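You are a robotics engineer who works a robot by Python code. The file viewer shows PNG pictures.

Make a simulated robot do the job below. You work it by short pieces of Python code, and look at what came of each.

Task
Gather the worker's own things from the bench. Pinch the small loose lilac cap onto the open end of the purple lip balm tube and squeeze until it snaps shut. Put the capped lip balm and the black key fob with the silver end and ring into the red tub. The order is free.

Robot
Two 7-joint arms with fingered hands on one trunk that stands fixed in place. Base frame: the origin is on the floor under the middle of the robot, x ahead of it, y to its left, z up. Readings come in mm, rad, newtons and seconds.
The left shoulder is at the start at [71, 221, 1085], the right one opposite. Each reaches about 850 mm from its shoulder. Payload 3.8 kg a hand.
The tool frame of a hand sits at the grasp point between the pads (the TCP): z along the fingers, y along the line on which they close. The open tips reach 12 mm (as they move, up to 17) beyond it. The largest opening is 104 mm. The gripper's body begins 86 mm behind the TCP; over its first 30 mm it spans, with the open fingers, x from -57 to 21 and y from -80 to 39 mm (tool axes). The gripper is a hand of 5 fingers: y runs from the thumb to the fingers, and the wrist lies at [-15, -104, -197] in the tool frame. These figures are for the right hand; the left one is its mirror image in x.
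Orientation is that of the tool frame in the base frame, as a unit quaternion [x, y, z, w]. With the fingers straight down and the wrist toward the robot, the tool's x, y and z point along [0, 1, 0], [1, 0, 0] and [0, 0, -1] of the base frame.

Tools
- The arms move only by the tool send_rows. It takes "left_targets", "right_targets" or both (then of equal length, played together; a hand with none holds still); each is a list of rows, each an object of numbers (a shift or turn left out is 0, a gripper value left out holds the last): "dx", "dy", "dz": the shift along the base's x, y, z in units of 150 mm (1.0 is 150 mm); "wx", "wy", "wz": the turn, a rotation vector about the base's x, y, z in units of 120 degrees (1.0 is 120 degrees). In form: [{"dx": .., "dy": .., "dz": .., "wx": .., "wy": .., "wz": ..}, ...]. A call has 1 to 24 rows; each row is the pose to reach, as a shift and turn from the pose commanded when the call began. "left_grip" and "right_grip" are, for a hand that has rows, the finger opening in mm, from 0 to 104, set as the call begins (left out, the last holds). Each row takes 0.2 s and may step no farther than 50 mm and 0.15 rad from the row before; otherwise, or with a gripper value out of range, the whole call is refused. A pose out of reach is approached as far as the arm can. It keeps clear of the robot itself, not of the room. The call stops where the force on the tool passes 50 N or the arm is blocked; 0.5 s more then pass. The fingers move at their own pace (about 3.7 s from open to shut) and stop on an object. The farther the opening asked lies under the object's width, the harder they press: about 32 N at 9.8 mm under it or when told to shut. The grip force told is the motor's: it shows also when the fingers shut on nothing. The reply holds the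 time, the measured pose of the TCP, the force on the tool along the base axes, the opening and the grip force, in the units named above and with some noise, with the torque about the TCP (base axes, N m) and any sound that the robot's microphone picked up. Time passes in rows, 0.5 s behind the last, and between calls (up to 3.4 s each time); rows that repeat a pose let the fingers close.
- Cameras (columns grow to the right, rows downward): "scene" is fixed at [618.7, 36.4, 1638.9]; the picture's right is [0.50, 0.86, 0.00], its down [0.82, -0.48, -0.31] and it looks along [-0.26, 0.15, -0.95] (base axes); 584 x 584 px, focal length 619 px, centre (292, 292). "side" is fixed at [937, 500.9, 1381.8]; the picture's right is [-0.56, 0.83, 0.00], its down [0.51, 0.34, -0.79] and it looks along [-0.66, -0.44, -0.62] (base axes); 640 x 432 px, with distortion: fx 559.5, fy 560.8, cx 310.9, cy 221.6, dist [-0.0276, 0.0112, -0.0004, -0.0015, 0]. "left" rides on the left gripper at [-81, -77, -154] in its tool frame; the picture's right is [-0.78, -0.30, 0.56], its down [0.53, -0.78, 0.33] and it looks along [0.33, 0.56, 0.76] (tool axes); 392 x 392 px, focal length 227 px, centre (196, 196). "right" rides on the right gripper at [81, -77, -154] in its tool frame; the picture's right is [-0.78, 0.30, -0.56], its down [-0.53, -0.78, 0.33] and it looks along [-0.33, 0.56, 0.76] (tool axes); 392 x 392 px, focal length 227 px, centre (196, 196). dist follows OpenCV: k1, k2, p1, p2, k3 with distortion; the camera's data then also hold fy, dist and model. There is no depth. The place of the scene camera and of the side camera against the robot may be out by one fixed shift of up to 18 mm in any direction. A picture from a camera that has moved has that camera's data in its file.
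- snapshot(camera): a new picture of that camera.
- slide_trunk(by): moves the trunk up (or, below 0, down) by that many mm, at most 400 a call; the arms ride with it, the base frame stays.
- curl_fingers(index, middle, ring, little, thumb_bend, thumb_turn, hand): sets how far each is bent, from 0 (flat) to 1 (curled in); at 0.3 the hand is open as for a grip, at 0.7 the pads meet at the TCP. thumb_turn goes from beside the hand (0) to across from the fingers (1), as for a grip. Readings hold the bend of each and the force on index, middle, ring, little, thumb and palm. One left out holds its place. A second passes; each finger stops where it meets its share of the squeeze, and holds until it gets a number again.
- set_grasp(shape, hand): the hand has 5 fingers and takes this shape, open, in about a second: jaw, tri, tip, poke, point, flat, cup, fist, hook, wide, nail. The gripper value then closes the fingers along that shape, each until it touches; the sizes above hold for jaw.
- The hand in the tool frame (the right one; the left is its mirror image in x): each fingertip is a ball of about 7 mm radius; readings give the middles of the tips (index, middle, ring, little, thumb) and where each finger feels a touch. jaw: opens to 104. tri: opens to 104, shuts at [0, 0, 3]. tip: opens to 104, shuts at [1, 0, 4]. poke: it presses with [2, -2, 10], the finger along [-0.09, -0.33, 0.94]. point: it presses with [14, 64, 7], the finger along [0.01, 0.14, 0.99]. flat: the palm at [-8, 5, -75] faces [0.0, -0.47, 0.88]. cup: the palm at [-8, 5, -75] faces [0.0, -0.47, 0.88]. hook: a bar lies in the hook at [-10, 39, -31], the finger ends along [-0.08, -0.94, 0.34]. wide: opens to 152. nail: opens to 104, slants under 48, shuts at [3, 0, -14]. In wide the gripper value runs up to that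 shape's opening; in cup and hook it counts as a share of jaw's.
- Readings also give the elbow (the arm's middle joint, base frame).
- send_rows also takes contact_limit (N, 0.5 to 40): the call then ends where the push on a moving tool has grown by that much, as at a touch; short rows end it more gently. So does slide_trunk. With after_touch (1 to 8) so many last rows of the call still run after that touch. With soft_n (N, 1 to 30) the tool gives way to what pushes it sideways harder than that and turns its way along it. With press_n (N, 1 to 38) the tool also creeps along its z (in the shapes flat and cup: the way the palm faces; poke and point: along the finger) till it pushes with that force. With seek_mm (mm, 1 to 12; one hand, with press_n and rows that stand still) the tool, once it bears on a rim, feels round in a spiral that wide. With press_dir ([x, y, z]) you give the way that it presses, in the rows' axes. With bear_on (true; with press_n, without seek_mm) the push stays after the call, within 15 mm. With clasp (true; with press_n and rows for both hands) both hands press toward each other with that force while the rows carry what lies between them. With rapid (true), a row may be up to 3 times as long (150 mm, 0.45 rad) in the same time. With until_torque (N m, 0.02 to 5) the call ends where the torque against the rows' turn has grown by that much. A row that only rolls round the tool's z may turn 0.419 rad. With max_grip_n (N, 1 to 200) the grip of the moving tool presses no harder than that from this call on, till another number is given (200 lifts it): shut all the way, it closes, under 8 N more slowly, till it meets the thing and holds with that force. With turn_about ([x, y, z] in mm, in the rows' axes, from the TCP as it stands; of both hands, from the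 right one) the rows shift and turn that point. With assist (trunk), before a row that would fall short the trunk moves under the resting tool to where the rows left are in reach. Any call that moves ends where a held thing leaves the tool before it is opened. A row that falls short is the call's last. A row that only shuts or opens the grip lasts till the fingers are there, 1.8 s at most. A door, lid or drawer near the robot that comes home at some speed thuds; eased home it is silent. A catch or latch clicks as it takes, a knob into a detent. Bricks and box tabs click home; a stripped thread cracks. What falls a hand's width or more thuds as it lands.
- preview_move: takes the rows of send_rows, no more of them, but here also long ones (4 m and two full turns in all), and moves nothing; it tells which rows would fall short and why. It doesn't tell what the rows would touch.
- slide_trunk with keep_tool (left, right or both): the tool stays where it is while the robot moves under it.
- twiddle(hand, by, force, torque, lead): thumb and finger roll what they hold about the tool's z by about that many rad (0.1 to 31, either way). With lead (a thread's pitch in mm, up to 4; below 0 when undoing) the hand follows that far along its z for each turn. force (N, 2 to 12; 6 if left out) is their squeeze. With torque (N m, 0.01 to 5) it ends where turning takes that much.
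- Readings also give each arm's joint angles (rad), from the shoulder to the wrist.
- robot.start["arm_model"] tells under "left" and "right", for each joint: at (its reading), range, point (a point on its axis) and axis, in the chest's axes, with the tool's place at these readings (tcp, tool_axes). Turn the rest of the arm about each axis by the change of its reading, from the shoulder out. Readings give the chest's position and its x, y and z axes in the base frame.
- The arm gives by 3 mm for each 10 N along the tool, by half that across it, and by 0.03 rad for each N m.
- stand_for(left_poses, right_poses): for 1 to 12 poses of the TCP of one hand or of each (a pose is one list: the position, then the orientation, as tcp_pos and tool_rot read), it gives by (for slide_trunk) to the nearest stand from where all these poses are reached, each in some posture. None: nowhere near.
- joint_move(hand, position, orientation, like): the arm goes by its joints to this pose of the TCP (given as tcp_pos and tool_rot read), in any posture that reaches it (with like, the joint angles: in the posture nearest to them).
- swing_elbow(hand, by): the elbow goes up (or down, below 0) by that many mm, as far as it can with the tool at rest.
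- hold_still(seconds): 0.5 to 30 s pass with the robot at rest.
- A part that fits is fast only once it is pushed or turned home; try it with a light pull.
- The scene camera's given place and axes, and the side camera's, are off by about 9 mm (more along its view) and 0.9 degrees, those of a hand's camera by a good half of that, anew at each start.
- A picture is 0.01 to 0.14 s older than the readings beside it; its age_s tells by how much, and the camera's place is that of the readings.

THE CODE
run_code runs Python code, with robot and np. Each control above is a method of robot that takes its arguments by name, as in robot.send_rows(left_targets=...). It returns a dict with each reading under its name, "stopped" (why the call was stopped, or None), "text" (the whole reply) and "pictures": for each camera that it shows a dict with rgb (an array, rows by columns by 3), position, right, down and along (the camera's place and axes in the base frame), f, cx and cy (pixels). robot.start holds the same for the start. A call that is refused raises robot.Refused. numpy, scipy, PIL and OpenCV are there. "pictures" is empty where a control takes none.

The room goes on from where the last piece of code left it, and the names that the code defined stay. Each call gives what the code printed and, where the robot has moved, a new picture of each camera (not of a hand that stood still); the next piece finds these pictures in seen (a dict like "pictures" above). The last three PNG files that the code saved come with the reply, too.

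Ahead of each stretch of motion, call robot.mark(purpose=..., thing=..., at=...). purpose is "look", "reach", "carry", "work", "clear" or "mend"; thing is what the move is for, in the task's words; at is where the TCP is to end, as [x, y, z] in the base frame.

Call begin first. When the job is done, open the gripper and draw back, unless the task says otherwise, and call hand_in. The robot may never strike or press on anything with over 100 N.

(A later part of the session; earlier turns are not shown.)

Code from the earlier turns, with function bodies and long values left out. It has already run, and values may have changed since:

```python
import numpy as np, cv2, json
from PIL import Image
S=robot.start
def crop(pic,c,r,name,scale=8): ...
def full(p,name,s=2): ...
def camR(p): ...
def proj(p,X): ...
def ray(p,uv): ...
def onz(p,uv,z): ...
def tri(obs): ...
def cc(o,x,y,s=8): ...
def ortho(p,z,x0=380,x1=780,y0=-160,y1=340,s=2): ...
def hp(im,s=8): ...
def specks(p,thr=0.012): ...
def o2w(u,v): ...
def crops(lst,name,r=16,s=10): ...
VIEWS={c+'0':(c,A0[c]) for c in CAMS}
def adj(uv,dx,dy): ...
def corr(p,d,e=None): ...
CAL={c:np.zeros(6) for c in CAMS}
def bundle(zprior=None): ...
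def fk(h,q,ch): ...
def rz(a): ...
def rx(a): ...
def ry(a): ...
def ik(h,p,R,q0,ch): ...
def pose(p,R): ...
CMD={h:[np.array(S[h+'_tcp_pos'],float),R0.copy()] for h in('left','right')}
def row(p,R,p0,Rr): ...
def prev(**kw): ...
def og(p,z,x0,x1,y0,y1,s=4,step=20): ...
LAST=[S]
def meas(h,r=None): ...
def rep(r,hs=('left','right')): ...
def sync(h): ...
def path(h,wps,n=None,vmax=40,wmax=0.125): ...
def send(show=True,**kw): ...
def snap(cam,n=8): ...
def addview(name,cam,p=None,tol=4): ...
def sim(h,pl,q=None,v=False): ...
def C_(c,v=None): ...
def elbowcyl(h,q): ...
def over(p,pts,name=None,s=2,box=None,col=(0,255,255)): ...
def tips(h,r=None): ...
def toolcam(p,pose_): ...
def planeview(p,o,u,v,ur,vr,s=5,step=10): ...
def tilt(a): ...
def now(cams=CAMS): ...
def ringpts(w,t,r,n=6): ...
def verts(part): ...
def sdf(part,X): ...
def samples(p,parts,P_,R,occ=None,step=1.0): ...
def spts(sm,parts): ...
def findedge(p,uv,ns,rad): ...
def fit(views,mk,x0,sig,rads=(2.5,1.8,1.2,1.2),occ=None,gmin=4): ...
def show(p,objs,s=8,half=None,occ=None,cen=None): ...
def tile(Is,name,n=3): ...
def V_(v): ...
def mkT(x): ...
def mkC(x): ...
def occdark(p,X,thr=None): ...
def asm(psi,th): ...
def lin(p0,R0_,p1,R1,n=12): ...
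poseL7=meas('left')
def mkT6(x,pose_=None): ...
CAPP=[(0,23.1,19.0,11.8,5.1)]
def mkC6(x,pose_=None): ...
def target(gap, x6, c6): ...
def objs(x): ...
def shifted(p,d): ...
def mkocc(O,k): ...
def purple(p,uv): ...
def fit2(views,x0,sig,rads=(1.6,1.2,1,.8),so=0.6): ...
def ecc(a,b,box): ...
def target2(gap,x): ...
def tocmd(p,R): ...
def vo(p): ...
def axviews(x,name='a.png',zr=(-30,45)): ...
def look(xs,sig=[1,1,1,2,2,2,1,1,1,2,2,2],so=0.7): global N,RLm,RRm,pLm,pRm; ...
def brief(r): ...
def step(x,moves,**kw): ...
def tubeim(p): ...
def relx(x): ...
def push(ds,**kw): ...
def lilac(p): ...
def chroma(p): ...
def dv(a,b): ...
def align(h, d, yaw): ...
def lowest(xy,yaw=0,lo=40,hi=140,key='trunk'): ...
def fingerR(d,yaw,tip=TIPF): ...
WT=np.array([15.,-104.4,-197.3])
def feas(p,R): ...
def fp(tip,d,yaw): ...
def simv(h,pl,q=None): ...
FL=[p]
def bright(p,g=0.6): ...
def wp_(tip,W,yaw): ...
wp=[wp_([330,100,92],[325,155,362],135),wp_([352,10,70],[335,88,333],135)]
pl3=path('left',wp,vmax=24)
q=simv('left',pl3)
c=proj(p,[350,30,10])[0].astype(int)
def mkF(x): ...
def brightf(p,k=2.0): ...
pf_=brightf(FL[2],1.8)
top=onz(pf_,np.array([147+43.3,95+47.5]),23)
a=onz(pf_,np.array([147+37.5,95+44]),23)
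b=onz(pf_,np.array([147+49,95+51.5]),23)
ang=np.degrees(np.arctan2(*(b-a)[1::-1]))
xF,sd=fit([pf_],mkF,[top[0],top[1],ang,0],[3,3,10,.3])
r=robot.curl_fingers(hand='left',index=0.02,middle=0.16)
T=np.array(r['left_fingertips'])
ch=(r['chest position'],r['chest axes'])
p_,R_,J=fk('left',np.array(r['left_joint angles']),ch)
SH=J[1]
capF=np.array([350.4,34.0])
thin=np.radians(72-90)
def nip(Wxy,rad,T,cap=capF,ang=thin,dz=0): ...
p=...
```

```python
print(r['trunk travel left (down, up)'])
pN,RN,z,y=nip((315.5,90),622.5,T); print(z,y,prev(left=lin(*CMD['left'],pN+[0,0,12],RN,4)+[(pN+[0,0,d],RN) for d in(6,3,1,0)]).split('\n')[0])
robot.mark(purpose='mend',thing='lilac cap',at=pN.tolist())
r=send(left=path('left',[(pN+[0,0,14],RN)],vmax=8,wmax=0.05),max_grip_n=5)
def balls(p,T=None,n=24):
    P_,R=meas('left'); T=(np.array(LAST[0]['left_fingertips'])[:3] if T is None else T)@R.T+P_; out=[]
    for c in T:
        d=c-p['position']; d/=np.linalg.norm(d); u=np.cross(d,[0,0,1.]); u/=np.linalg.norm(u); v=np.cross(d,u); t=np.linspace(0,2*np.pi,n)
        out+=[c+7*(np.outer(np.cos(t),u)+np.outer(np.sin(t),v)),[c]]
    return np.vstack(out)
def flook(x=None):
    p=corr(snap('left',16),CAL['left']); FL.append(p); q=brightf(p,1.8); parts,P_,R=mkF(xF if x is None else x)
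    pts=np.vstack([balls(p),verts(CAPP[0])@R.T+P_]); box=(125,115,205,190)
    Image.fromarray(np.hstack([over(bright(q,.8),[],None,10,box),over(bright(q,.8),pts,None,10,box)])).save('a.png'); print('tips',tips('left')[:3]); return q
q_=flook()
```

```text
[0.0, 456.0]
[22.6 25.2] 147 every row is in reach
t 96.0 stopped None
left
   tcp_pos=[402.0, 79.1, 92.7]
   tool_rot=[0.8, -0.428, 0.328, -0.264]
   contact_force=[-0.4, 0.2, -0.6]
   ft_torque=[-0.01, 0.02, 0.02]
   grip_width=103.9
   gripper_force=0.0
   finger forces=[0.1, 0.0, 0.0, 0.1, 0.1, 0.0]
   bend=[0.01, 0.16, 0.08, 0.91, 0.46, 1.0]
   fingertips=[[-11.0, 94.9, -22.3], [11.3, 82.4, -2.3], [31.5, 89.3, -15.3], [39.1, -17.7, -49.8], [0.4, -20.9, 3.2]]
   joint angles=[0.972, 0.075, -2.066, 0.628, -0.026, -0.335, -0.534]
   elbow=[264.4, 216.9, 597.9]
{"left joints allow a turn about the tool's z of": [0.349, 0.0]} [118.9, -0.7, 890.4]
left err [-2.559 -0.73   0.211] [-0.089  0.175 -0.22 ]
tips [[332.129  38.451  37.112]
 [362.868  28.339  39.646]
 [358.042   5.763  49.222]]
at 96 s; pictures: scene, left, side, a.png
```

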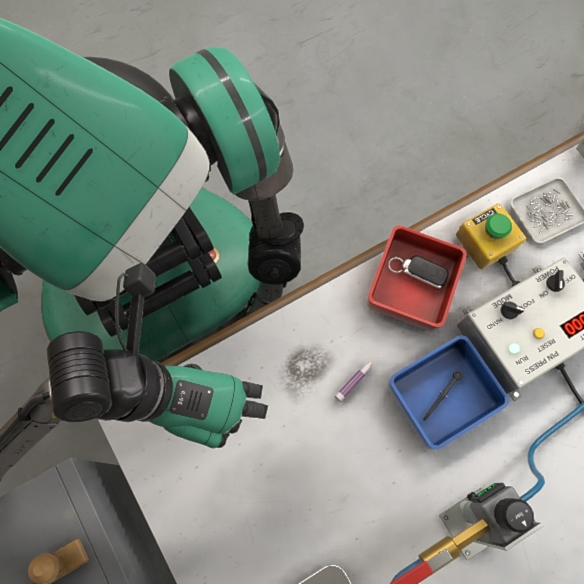

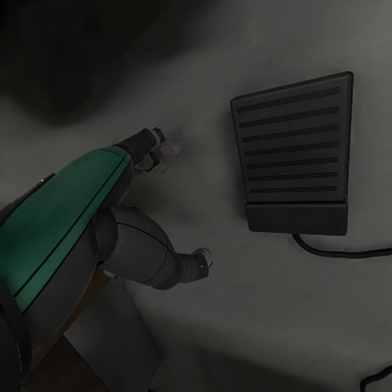

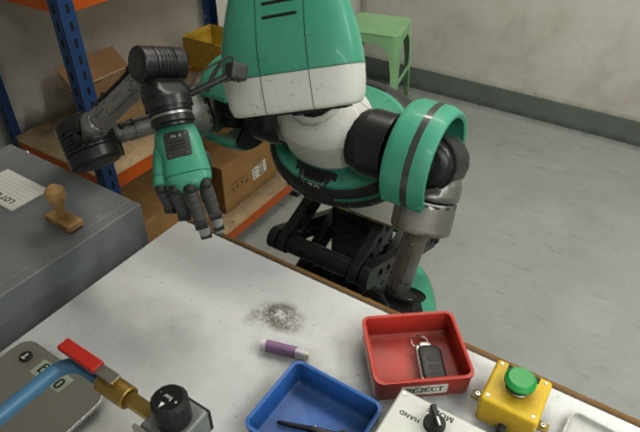

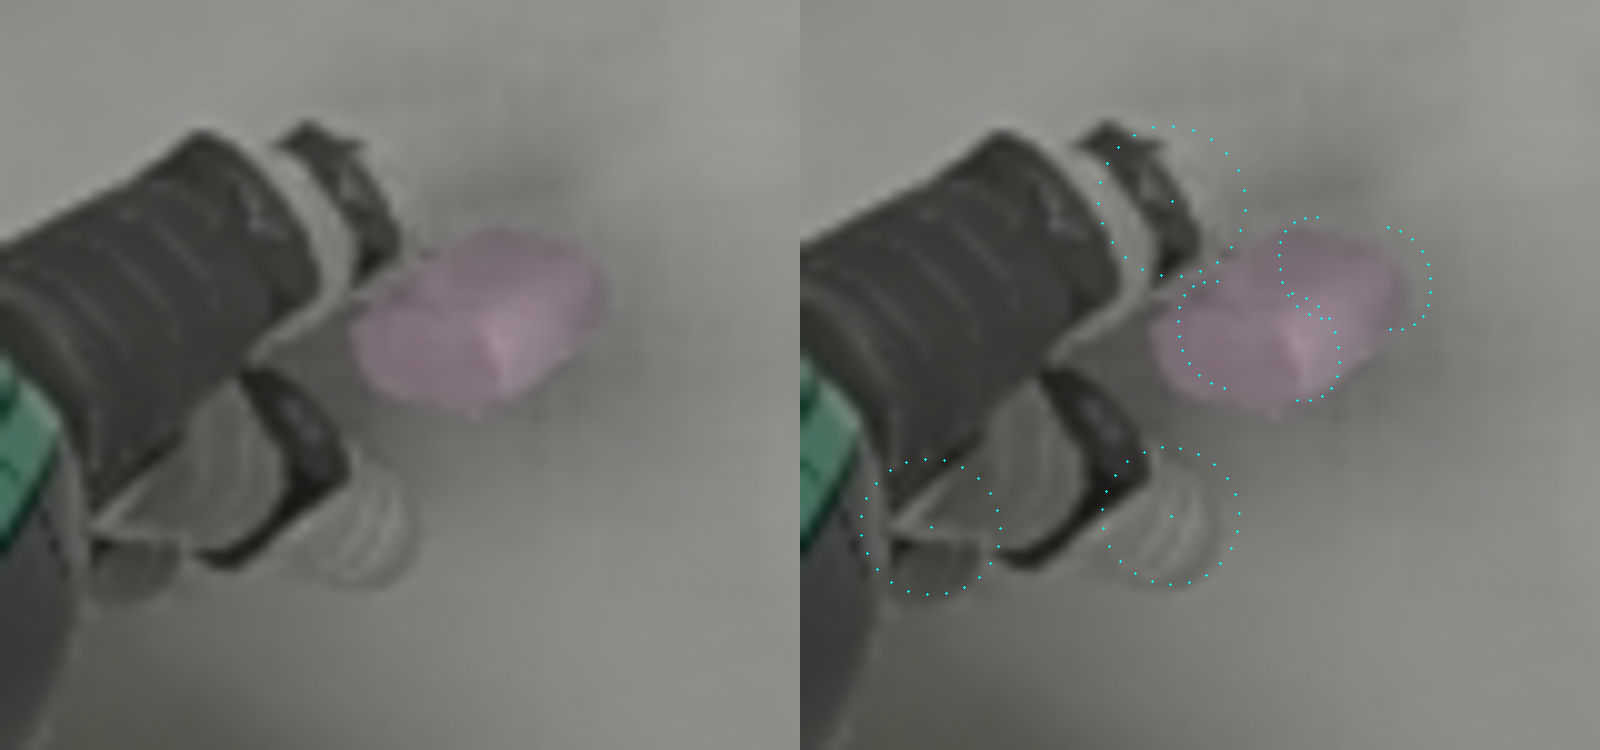

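```python
raws=[toolcam(S['pictures']['left'],meas('left',S)),toolcam(VIEWS['left7'][1],poseL7),toolcam(snap('left',1),meas('left'))]
for a in raws: print(a['position'],a['along'],a['right'])
TCAM=dict(raws[0]); TCAM['position']=np.array([-81.1,-77.4,-154.4])
for k in('right','down','along'): TCAM[k]=np.mean([a[k] for a in raws],0)
TCAM=corr(TCAM,CAL['left'])
def wcam(p,pose_):
    P_,R=pose_; q=dict(p); q['position']=P_+R@TCAM['position']
    for k in('right','down','along'): q[k]=R@TCAM[k]
    return q
def flook(fitit=True,box=(125,115,205,190),mk=None,x0=None,sig=[3,3,6,.05]):
    global xF
    mk=mk or mkF
    p=wcam(snap('left',16),meas('left')); FL.append(p); q=brightf(p,1.8)
    if fitit: xF,sd=fit([q],mk,xF if x0 is None else x0,sig,rads=(3,2.5,1.5,1),occ=lambda p,X:purple(p,proj(p,0.85*X+0.15*(mk(xF)[1]+mk(xF)[2][:,2]*11.5)))[0]<0.04,gmin=3); print('cap',xF)
    parts,P_,R=mk(xF); pts=np.vstack([balls(p),verts(CAPP[0])@R.T+P_])
    Image.fromarray(np.hstack([over(bright(q,.8),[],None,10,box),over(bright(q,.8),pts,None,10,box)])).save('a.png')
    t=tips('left')[:2]; print('tips',t.ravel(),'in cap frame',((t-P_)@R).ravel()); return q
q_=flook()
```

```text
[ -80.381  -77.981 -154.624] [0.334 0.553 0.763] [-0.777 -0.297  0.555]
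[ -82.136  -77.92  -154.866] [0.334 0.556 0.761] [-0.776 -0.296  0.557]
[ -79.92   -77.556 -153.904] [0.337 0.556 0.76 ] [-0.775 -0.295  0.56 ]
fit [(69, 0.23)]
cap [350.599  32.361  74.153  -0.051]
tips [332.129  38.451  37.112 362.868  28.339  39.646] in cap frame [  0.814  19.431  37.163  -0.519 -12.901  39.697]
at 96 s; pictures: a.png
```

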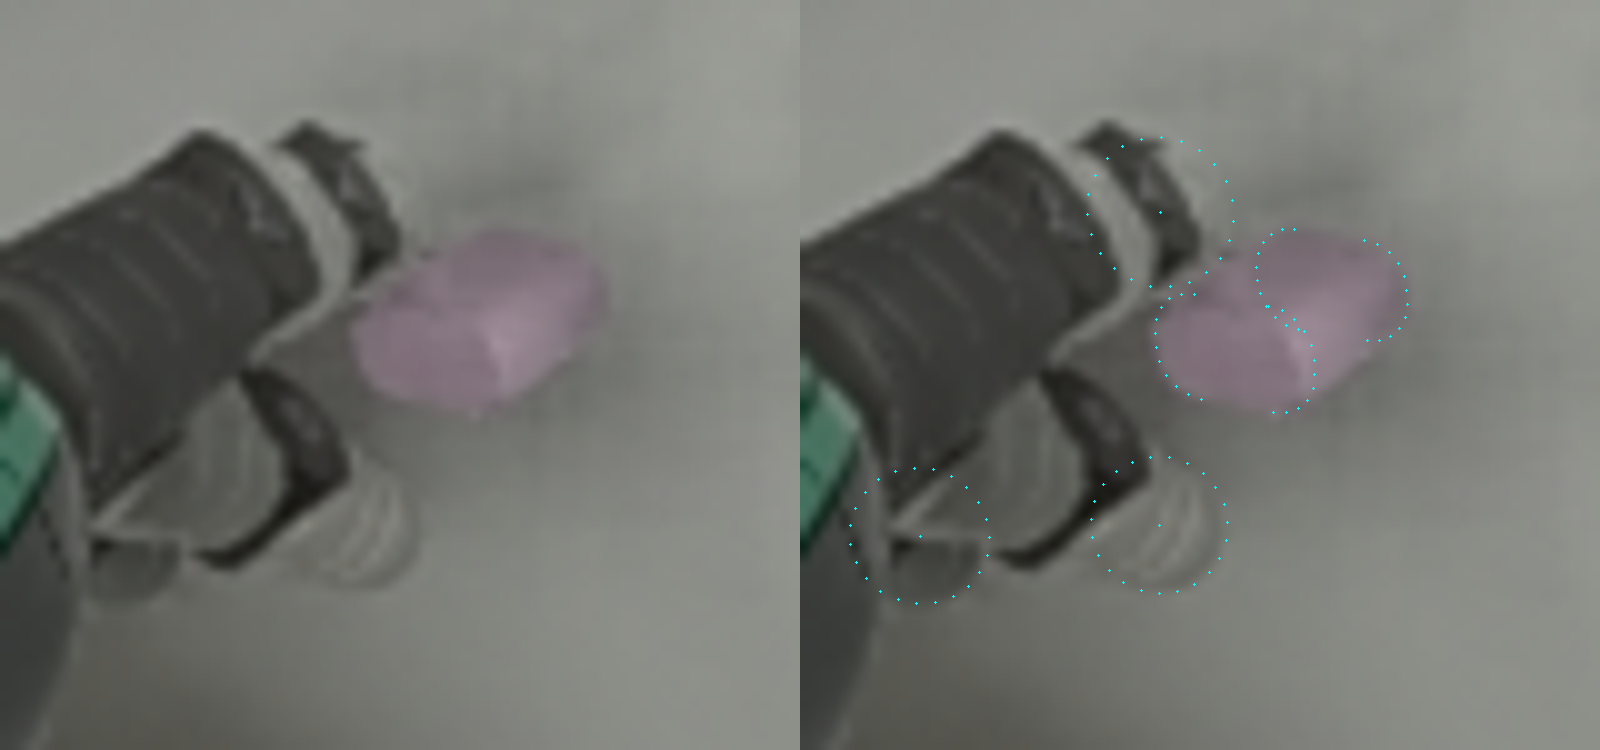

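```python
r=robot.set_grasp(shape='tri',hand='left'); LAST[0]=r
r=robot.curl_fingers(hand='left',index=0.02,middle=0.17); rep(r,['left'])
T=np.array(r['left_fingertips']); print(np.linalg.norm(T-WT,axis=1),T[1]-T[0],np.linalg.norm(T[1]-T[0]))
q_=flook()
```

```text
t 98.2 stopped None
left
   tcp_pos=[402.2, 79.3, 92.4]
   tool_rot=[0.8, -0.428, 0.328, -0.264]
   contact_force=[0.3, -0.1, -0.2]
   ft_torque=[-0.02, 0.01, 0.03]
   grip_width=105.5
   gripper_force=0.1
   finger forces=[0.0, 0.0, 0.0, 0.0, 0.0, 0.0]
   bend=[0.3, 0.21, 0.94, 0.96, 0.3, 0.97]
   fingertips=[[-7.9, 61.0, 1.7], [11.2, 73.7, 0.0], [24.5, -7.4, -53.7], [37.2, -8.2, -61.9], [0.3, -59.1, 2.0]]
   joint angles=[0.972, 0.072, -2.068, 0.623, -0.023, -0.333, -0.536]
   elbow=[260.4, 216.4, 597.3]
{'left_mean force': [-0.12, -0.1, 0.1], 'right_mean force': [0.14, 0.11, -0.13]} [119.0, -0.7, 890.3]
[259.774 265.822 173.552 167.572 204.911] [19.1 12.7 -1.7] 22.999782607668276
fit [(69, 0.33)]
cap [350.094  32.329  71.277  -0.053]
tips [368.974  56.153  46.07  369.201  33.252  43.946] in cap frame [ 28.623 -10.233  46.123   7.007 -17.8    43.999]
at 98 s; pictures: scene, side, a.png
```

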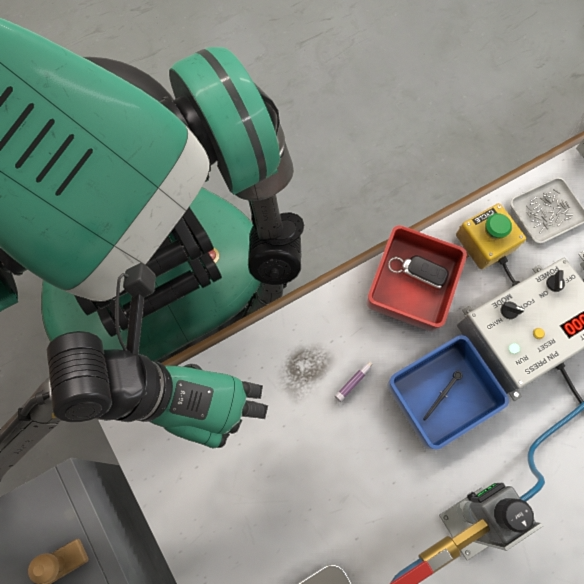

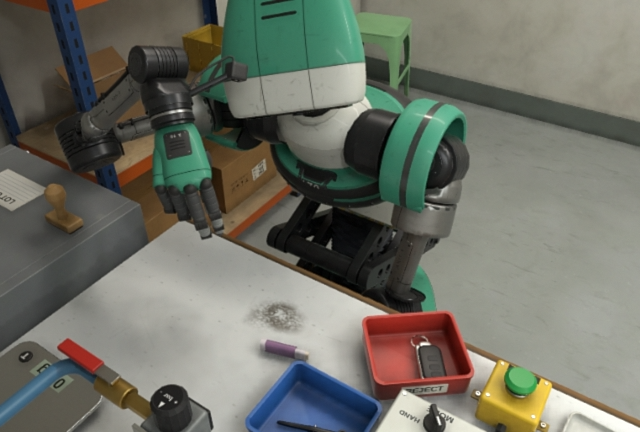

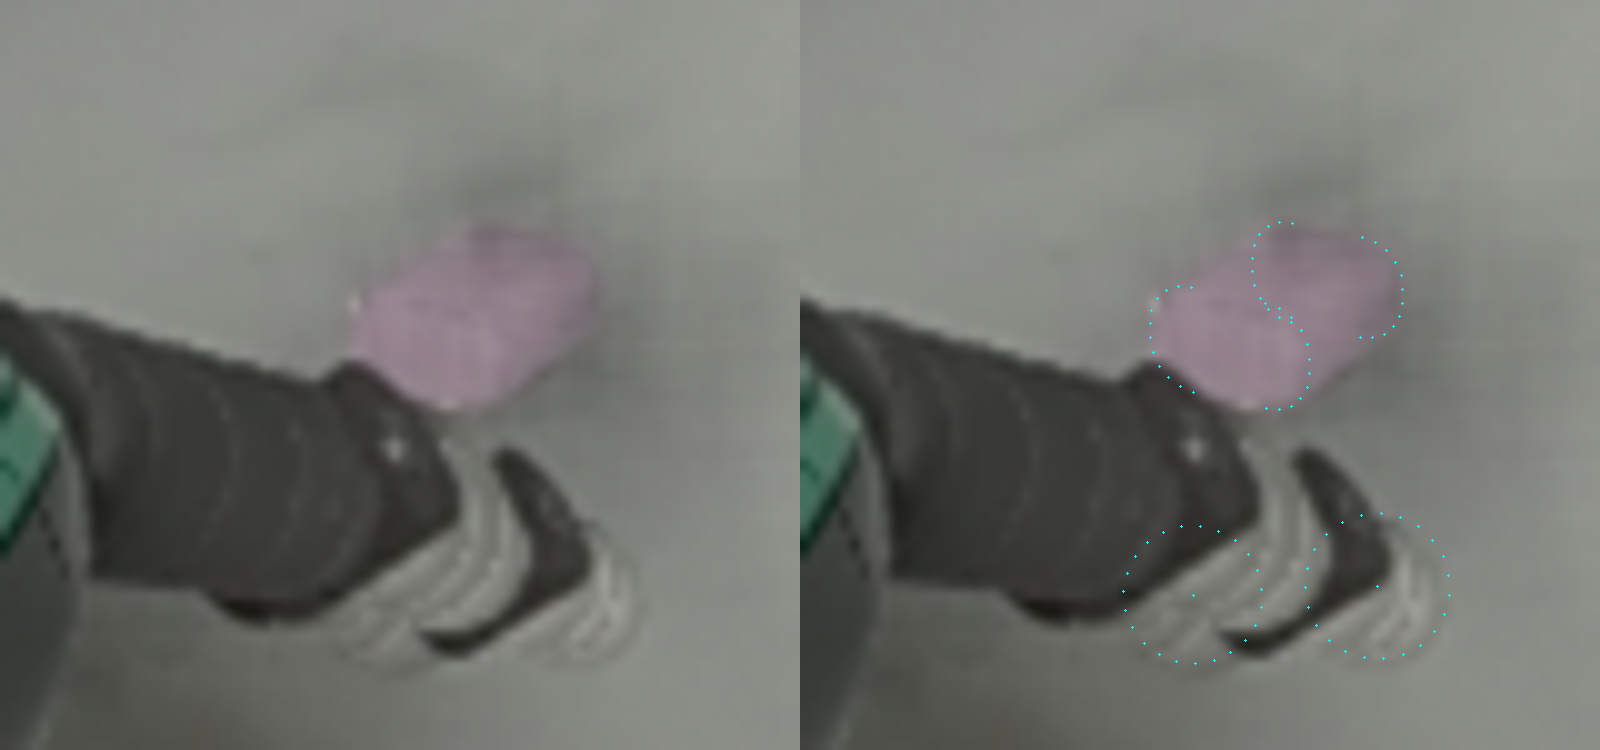

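```python
def fs(r):
    LAST[0]=r; T=np.array(r['left_fingertips']); print(r['t'],r['stopped'],'bend',r['left_bend'][:3],'F',r['left_finger forces'][:3],T[:2].ravel(),'r',np.linalg.norm(T[:2]-WT,axis=1).round(1),'d',np.linalg.norm(T[1]-T[0]).round(1),r.get('left_touch'),r.get('left_mean force'),r['left_tcp_pos']); return T
T=fs(robot.hold_still(seconds=1.5))
```

```text
99.7 None bend [0.21, 0.17, 0.94] F [0.0, 0.1, 0.1] [-8.6 72.1 -4.1 11.  81.1 -1.5] r [262.7 269.7] d 21.7 None [-0.05, 0.06, 0.06] [402.2, 79.3, 92.4]
at 100 s; pictures: scene, left, side
```

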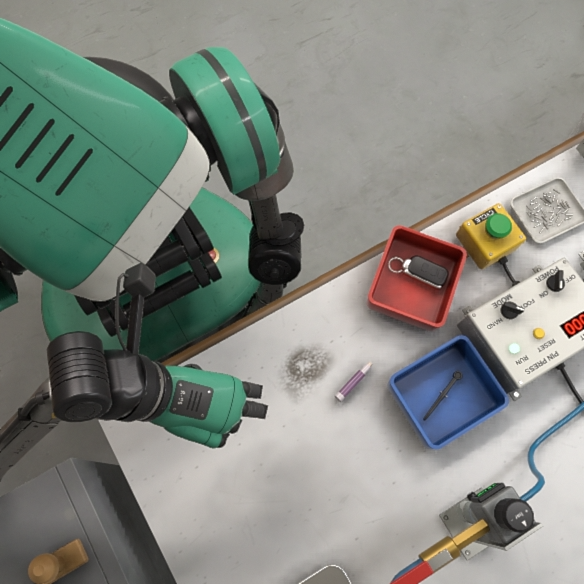

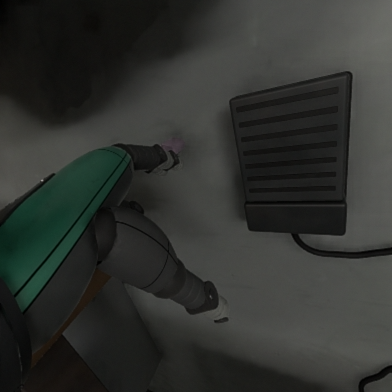

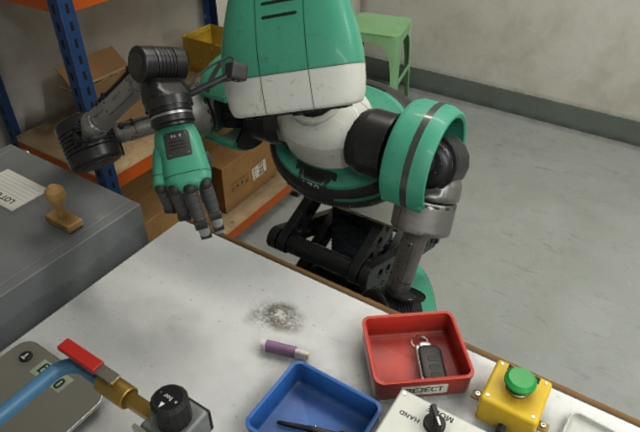

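```python
T=fs(robot.hold_still(seconds=3))
```

```text
102.7 None bend [0.04, 0.17, 0.94] F [0.1, 0.0, 0.0] [-10.9  91.8 -20.   11.   81.1  -1.5] r [265.7 269.7] d 30.6 None [0.12, -0.12, -0.03] [402.2, 79.3, 92.4]
at 103 s; pictures: scene, left, side
```

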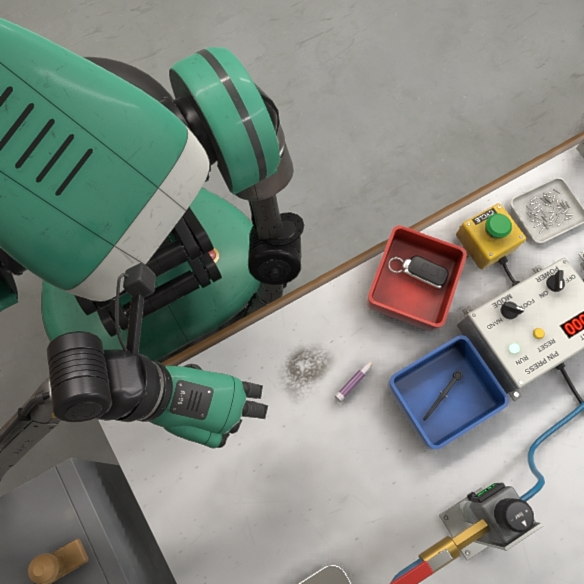

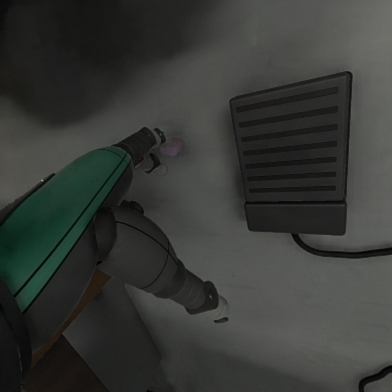

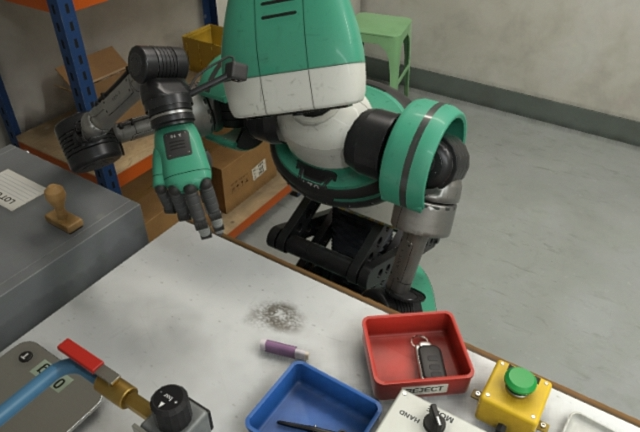

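```python
T=fs(robot.curl_fingers(hand='left',index=0.01,middle=0.135))
q_=flook()
pN,RN,z,y=nip((316,90),622.6,T,cap=xF[:2],ang=np.radians(-27)); print(z,y,prev(left=lin(*CMD['left'],pN+[0,0,9],RN,4)+[(pN+[0,0,d],RN) for d in(6,3,1,0)]).split('\n')[0])
pm,Rm=meas('left'); tipm=(T[0]+T[1])/2; print('tip err',pm+Rm@tipm-CMD['left'][0]-CMD['left'][1]@tipm)
```

```text
103.8 None bend [0.03, 0.13, 0.94] F [0.0, 0.1, 0.1] [-11.8  94.4 -21.7  10.9  87.   -4.4] r [266.6 271.8] d 29.5 None [0.02, -0.08, -0.33] [402.2, 79.3, 92.4]
fit [(66, 0.25)]
cap [350.135  32.242  75.579  -0.053]
tips [332.7    39.669  36.537 358.972  26.31   37.349] in cap frame [  2.851  18.735  36.59   -3.544 -10.037  37.402]
[22.7 23.7] 148 every row is in reach
tip err [-2.707 -0.4    0.154]
at 104 s; pictures: scene, side, a.png
```

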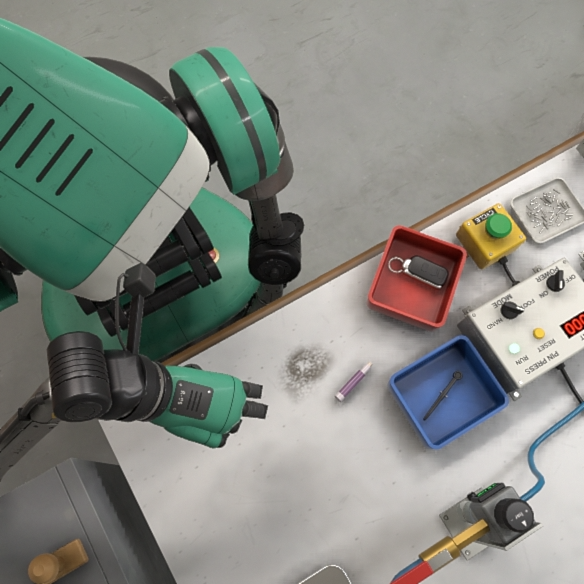

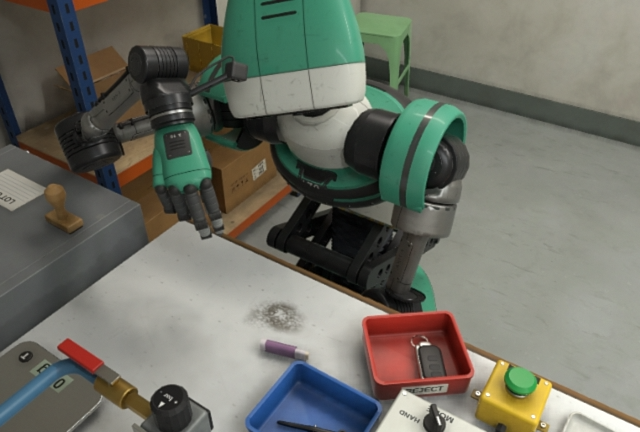

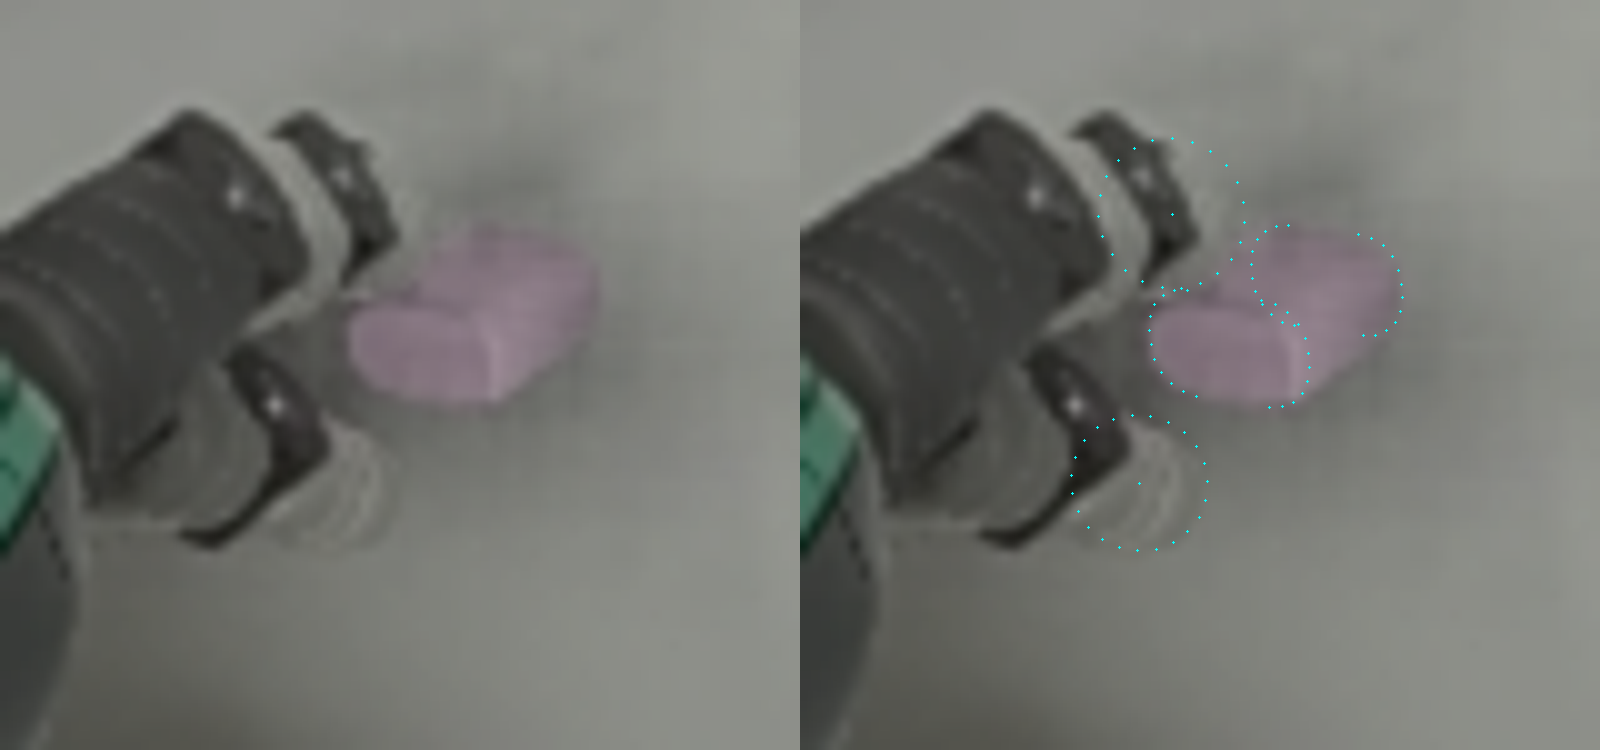

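```python
import inspect
print(pN, RN.as_quat() if hasattr(RN,'as_quat') else RN)
print(CMD)
print(T, xF)
```

```text
[406.075  78.636  79.028] [[ 0.416 -0.506  0.756]
 [-0.857 -0.496  0.14 ]
 [ 0.304 -0.706 -0.64 ]]
{'left': [array([404.559,  79.83 ,  92.489]), array([[ 0.421, -0.507,  0.752],
       [-0.856, -0.495,  0.145],
       [ 0.299, -0.705, -0.643]])], 'right': [array([490.2,  21.6, 881.4]), array([[-0.701,  0.706, -0.1  ],
       [ 0.699,  0.708,  0.102],
       [ 0.143,  0.001, -0.99 ]])]}
[[-11.8  94.4 -21.7]
 [ 10.9  87.   -4.4]
 [ 24.5  -7.4 -53.7]
 [ 37.2  -8.2 -61.9]
 [  0.3 -59.1   2. ]] [350.135  32.242  75.579  -0.053]
at 104 s; pictures: none, as the robot has not moved
```

```python
q=flook()
Image.fromarray(np.clip(np.array(bright(q,.8)['rgb']),0,255).astype(np.uint8)).resize((980,980),Image.BICUBIC).save('b.png')
print(LAST[0]['text'])
```

```text
fit [(65, 0.25)]
cap [350.152  32.212  75.741  -0.054]
tips [332.7    39.669  36.537 358.972  26.31   37.349] in cap frame [  2.929  18.75   36.591  -3.547 -10.003  37.403]
t: 103.8
left_tcp_pos: [402.2, 79.3, 92.4]
left_tool_rot: [0.8, -0.428, 0.328, -0.264]
left_contact_force: [0.2, -0.8, 0.3]
left_mean force: [0.02, -0.08, -0.33]
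left_ft_torque: [0.01, 0.05, -0.02]
left_grip_width: 140.1
left_gripper_force: 0.1
left_shape: fingers
left_bend: [0.03, 0.13, 0.94, 0.96, 0.3, 0.97]
left_finger forces: [0.0, 0.1, 0.1, 0.1, 0.0, 0.0]
left_fingertips: [[-11.8, 94.4, -21.7], [10.9, 87.0, -4.4], [24.5, -7.4, -53.7], [37.2, -8.2, -61.9], [0.3, -59.1, 2.0]]
left_joint angles: [0.972, 0.072, -2.068, 0.623, -0.023, -0.333, -0.536]
left_elbow: [260.4, 216.4, 597.3]
right_tcp_pos: [490.5, 18.9, 881.2]
right_tool_rot: [0.381, 0.922, 0.028, -0.066]
right_contact_force: [-0.3, 0.7, 0.1]
right_mean force: [0.01, 0.04, -0.09]
right_ft_torque: [0.01, 0.03, 0.02]
right_grip_width: 35.5
right_gripper_force: 0.0
right_shape: tri
right_bend: [0.57, 0.57, 0.95, 0.96, 0.56, 1.0]
right_finger forces: [0.1, 0.0, 0.0, 0.0, 0.1, 0.0]
right_fingertips: [[9.0, 23.4, 3.9], [-8.8, 23.5, 4.8], [-24.9, -7.8, -55.4], [-35.6, -8.0, -62.1], [0.5, -24.6, 3.1]]
right_joint angles: [2.009, 0.478, -0.817, 2.012, 1.461, -1.672, 0.707]
right_elbow: [423.5, -336.8, 861.8]
trunk travel left (down, up): [0.0, 456.0]
chest position: [119.0, -0.7, 890.3]
chest axes: [[0.859, 0.0, -0.512], [0.0, 1.0, 0.0], [0.512, 0.0, 0.859]]
at 104 s; pictures: a.png, b.png
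```

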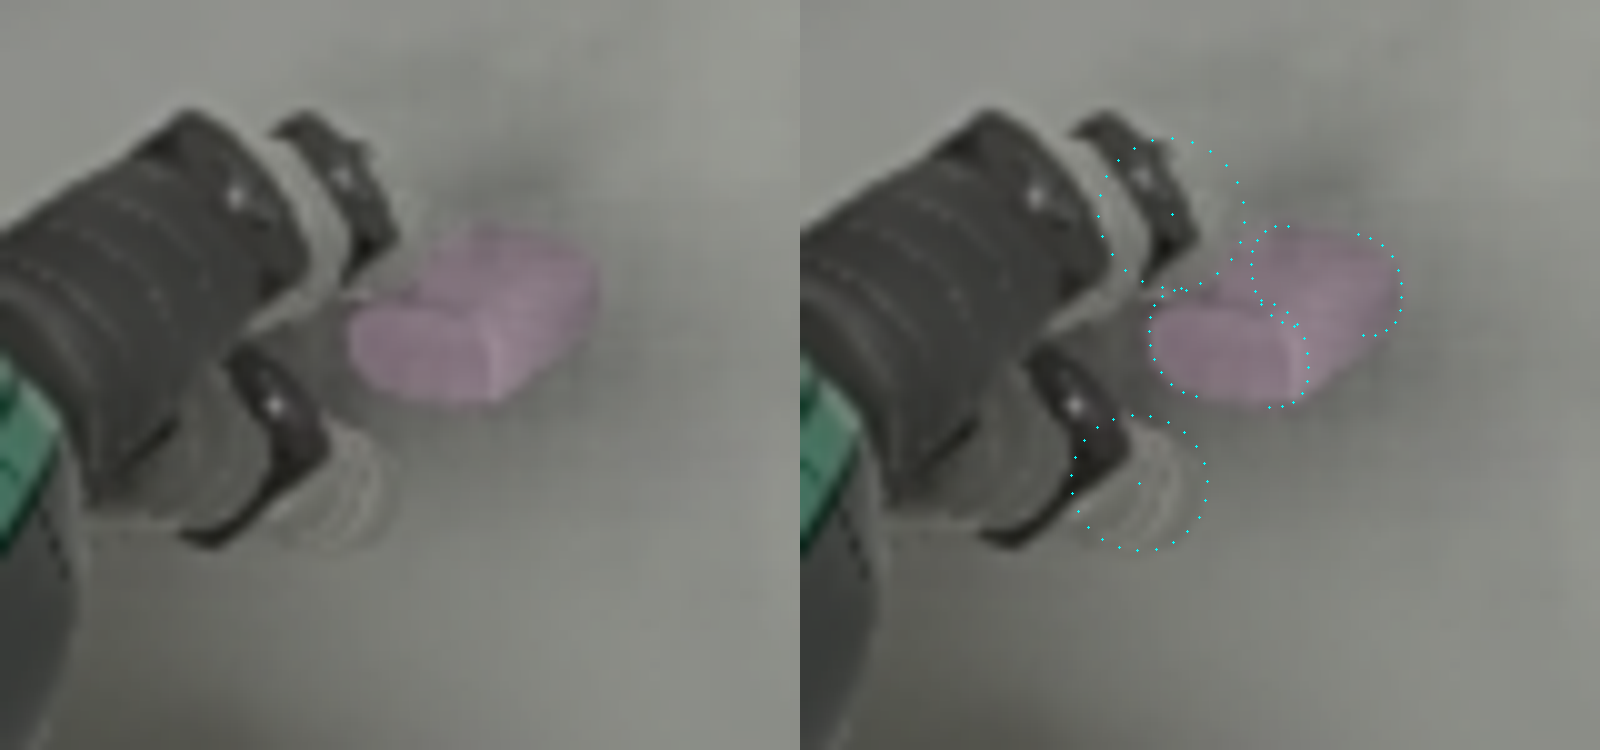

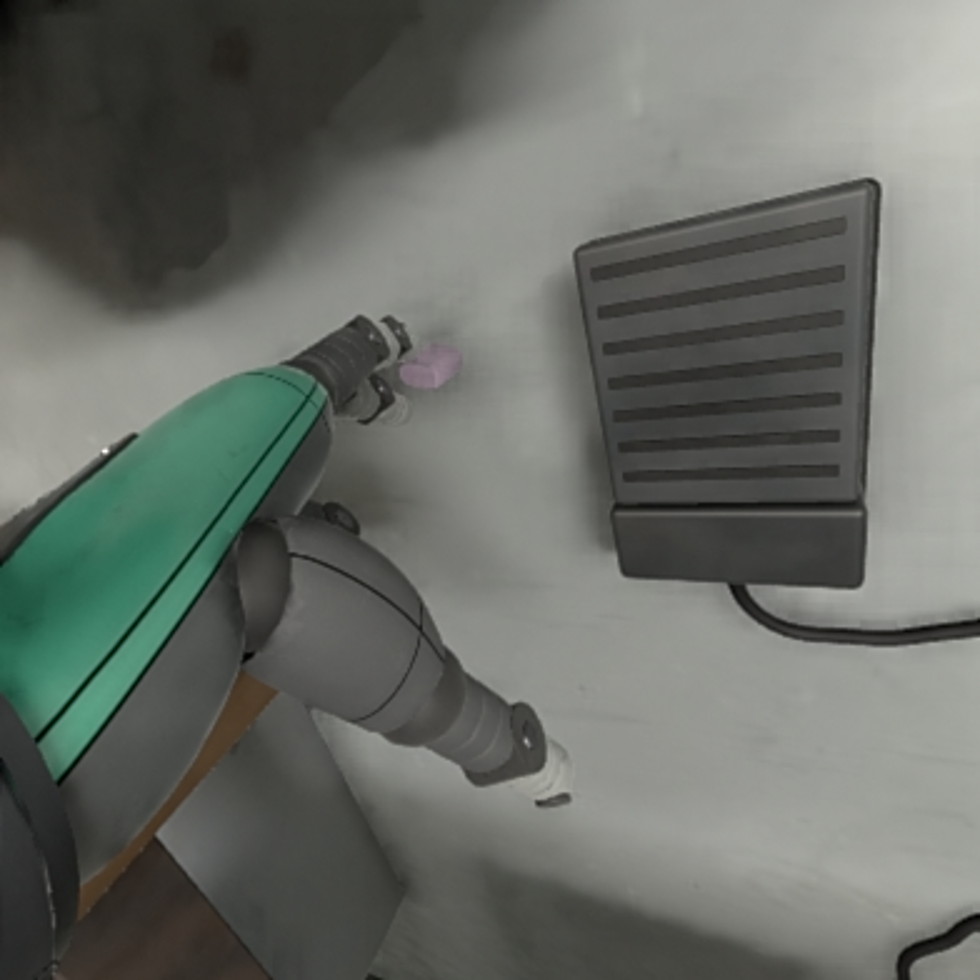

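```python
pN,RN,zz,yy=nip((316,90),622.6,T,cap=xF[:2]+np.array([2.9,0.4]),ang=np.radians(-27))
print(pN,zz,yy)
robot.mark(purpose="mend",thing="lilac cap",at=[float(v) for v in pN])
rows=lin(*CMD['left'],pN+[0,0,7],RN,3)
print(prev(left=rows+[(pN,RN)]))
r=send(left=rows,show=False); T=fs(r); q=flook()
```

```text
[408.353  78.942  80.031] [22.9 24.2] 148
every row is in reach
left fingertips at the last pose, as now bent (base frame): [[338.0, 38.0, 24.0], [364.0, 25.0, 25.0], [380.0, 53.0, 127.0], [378.0, 42.0, 137.0], [438.0, 107.0, 121.0]]
left err [-0.653 -0.842 -0.031] [ 0.175  0.165 -0.404]
104.9 None bend [0.03, 0.13, 0.94] F [0.0, 0.0, 0.0] [-11.8  94.4 -21.7  10.9  87.   -4.4] r [266.6 271.8] d 29.5 None None [407.7, 78.1, 87.0]
fit [(54, 0.2)]
cap [353.103  31.849  70.572  -0.053]
tips [338.834  39.114  29.911 364.987  25.554  31.128] in cap frame [  2.105  15.873  29.964  -1.984 -13.302  31.181]
at 105 s; pictures: scene, left, side, a.png
```

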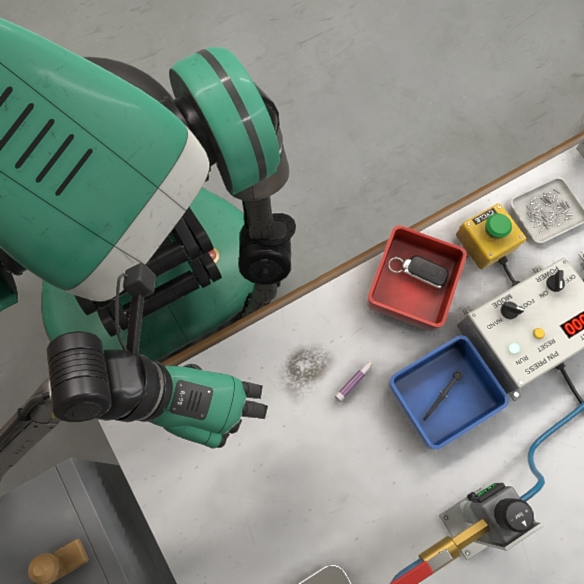

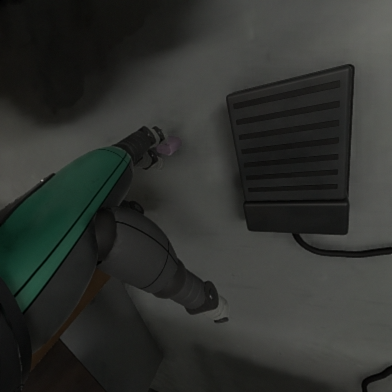

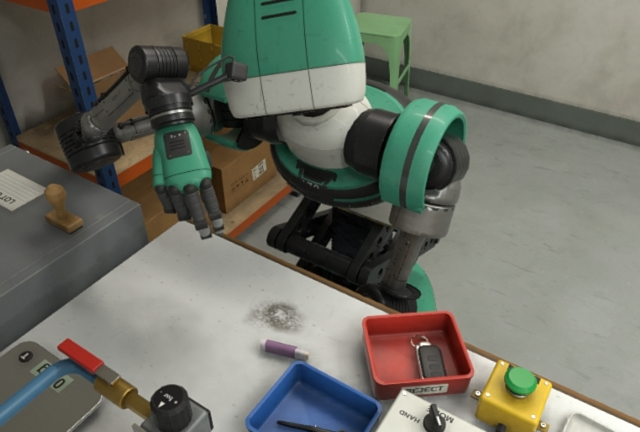

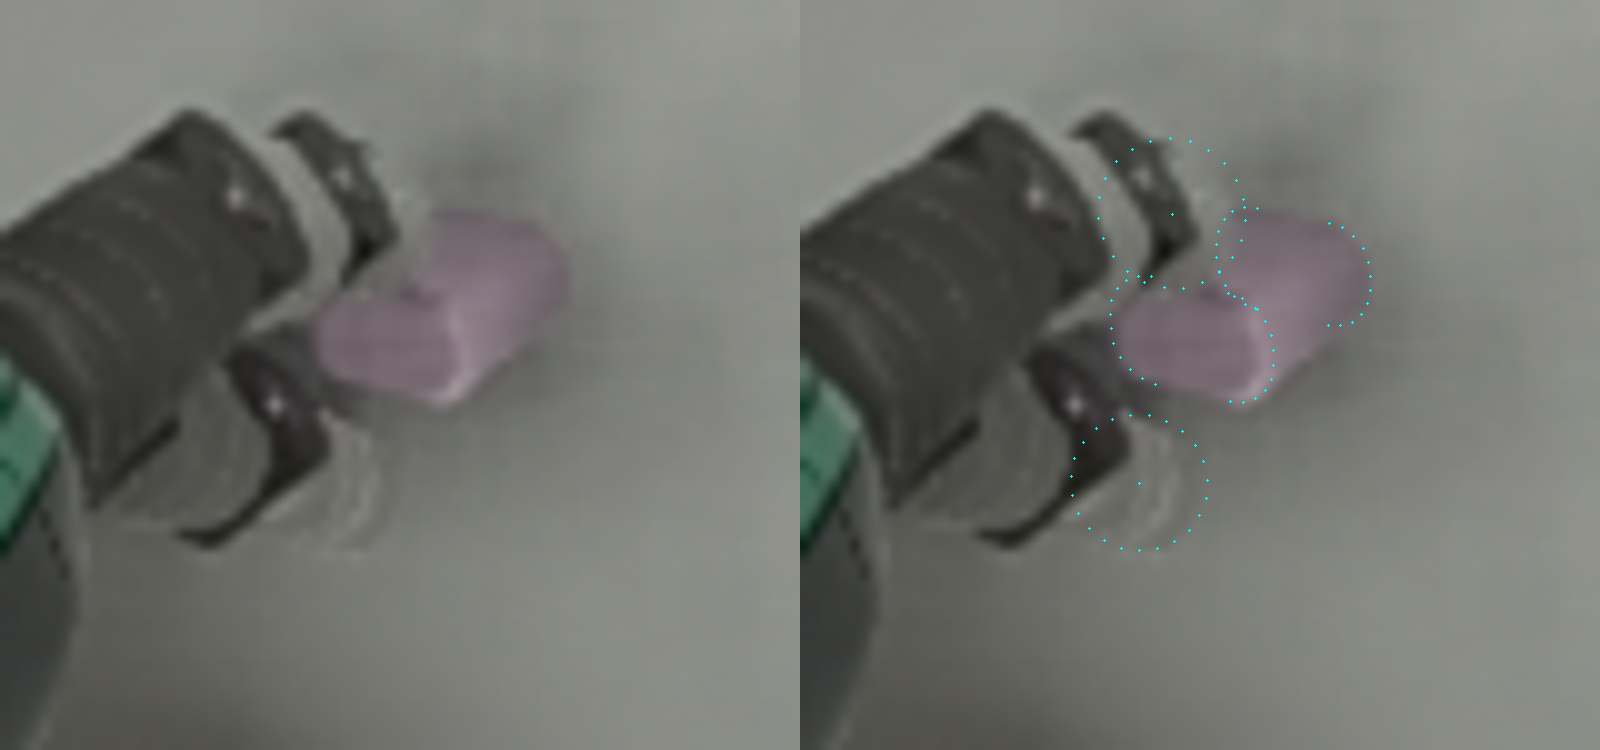

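```python
capN=np.array([350.15,32.21])+np.array([2.9,0.4])+np.array([1.3,-0.45])
pN,RN,zz,yy=nip((316,90),622.7,T,cap=capN,ang=np.radians(-27))
print(pN,zz,yy)
rows=lin(*CMD['left'],pN,RN,4)
print(prev(left=rows))
r=send(left=rows,show=False,contact_limit=1.5); T=fs(r); q=flook()
```

```text
[409.368  78.591  80.407] [23.  24.5] 148
every row is in reach
left fingertips at the last pose, as now bent (base frame): [[339.0, 38.0, 24.0], [366.0, 25.0, 25.0], [381.0, 52.0, 127.0], [379.0, 41.0, 137.0], [438.0, 107.0, 122.0]]
left err [-1.968 -1.291 -0.207] [ 0.004  0.025 -0.346]
106.1 None bend [0.03, 0.13, 0.94] F [0.0, 0.0, 0.0] [-11.8  94.4 -21.7  10.9  87.   -4.4] r [266.6 271.8] d 29.5 None None [407.4, 77.3, 80.2]
fit [(53, 0.21)]
cap [351.586  31.766  72.811  -0.053]
tips [339.     37.969  22.788 365.157  24.443  24.264] in cap frame [  2.207  13.856  22.842  -2.986 -15.13   24.317]
at 106 s; pictures: scene, left, side, a.png
```

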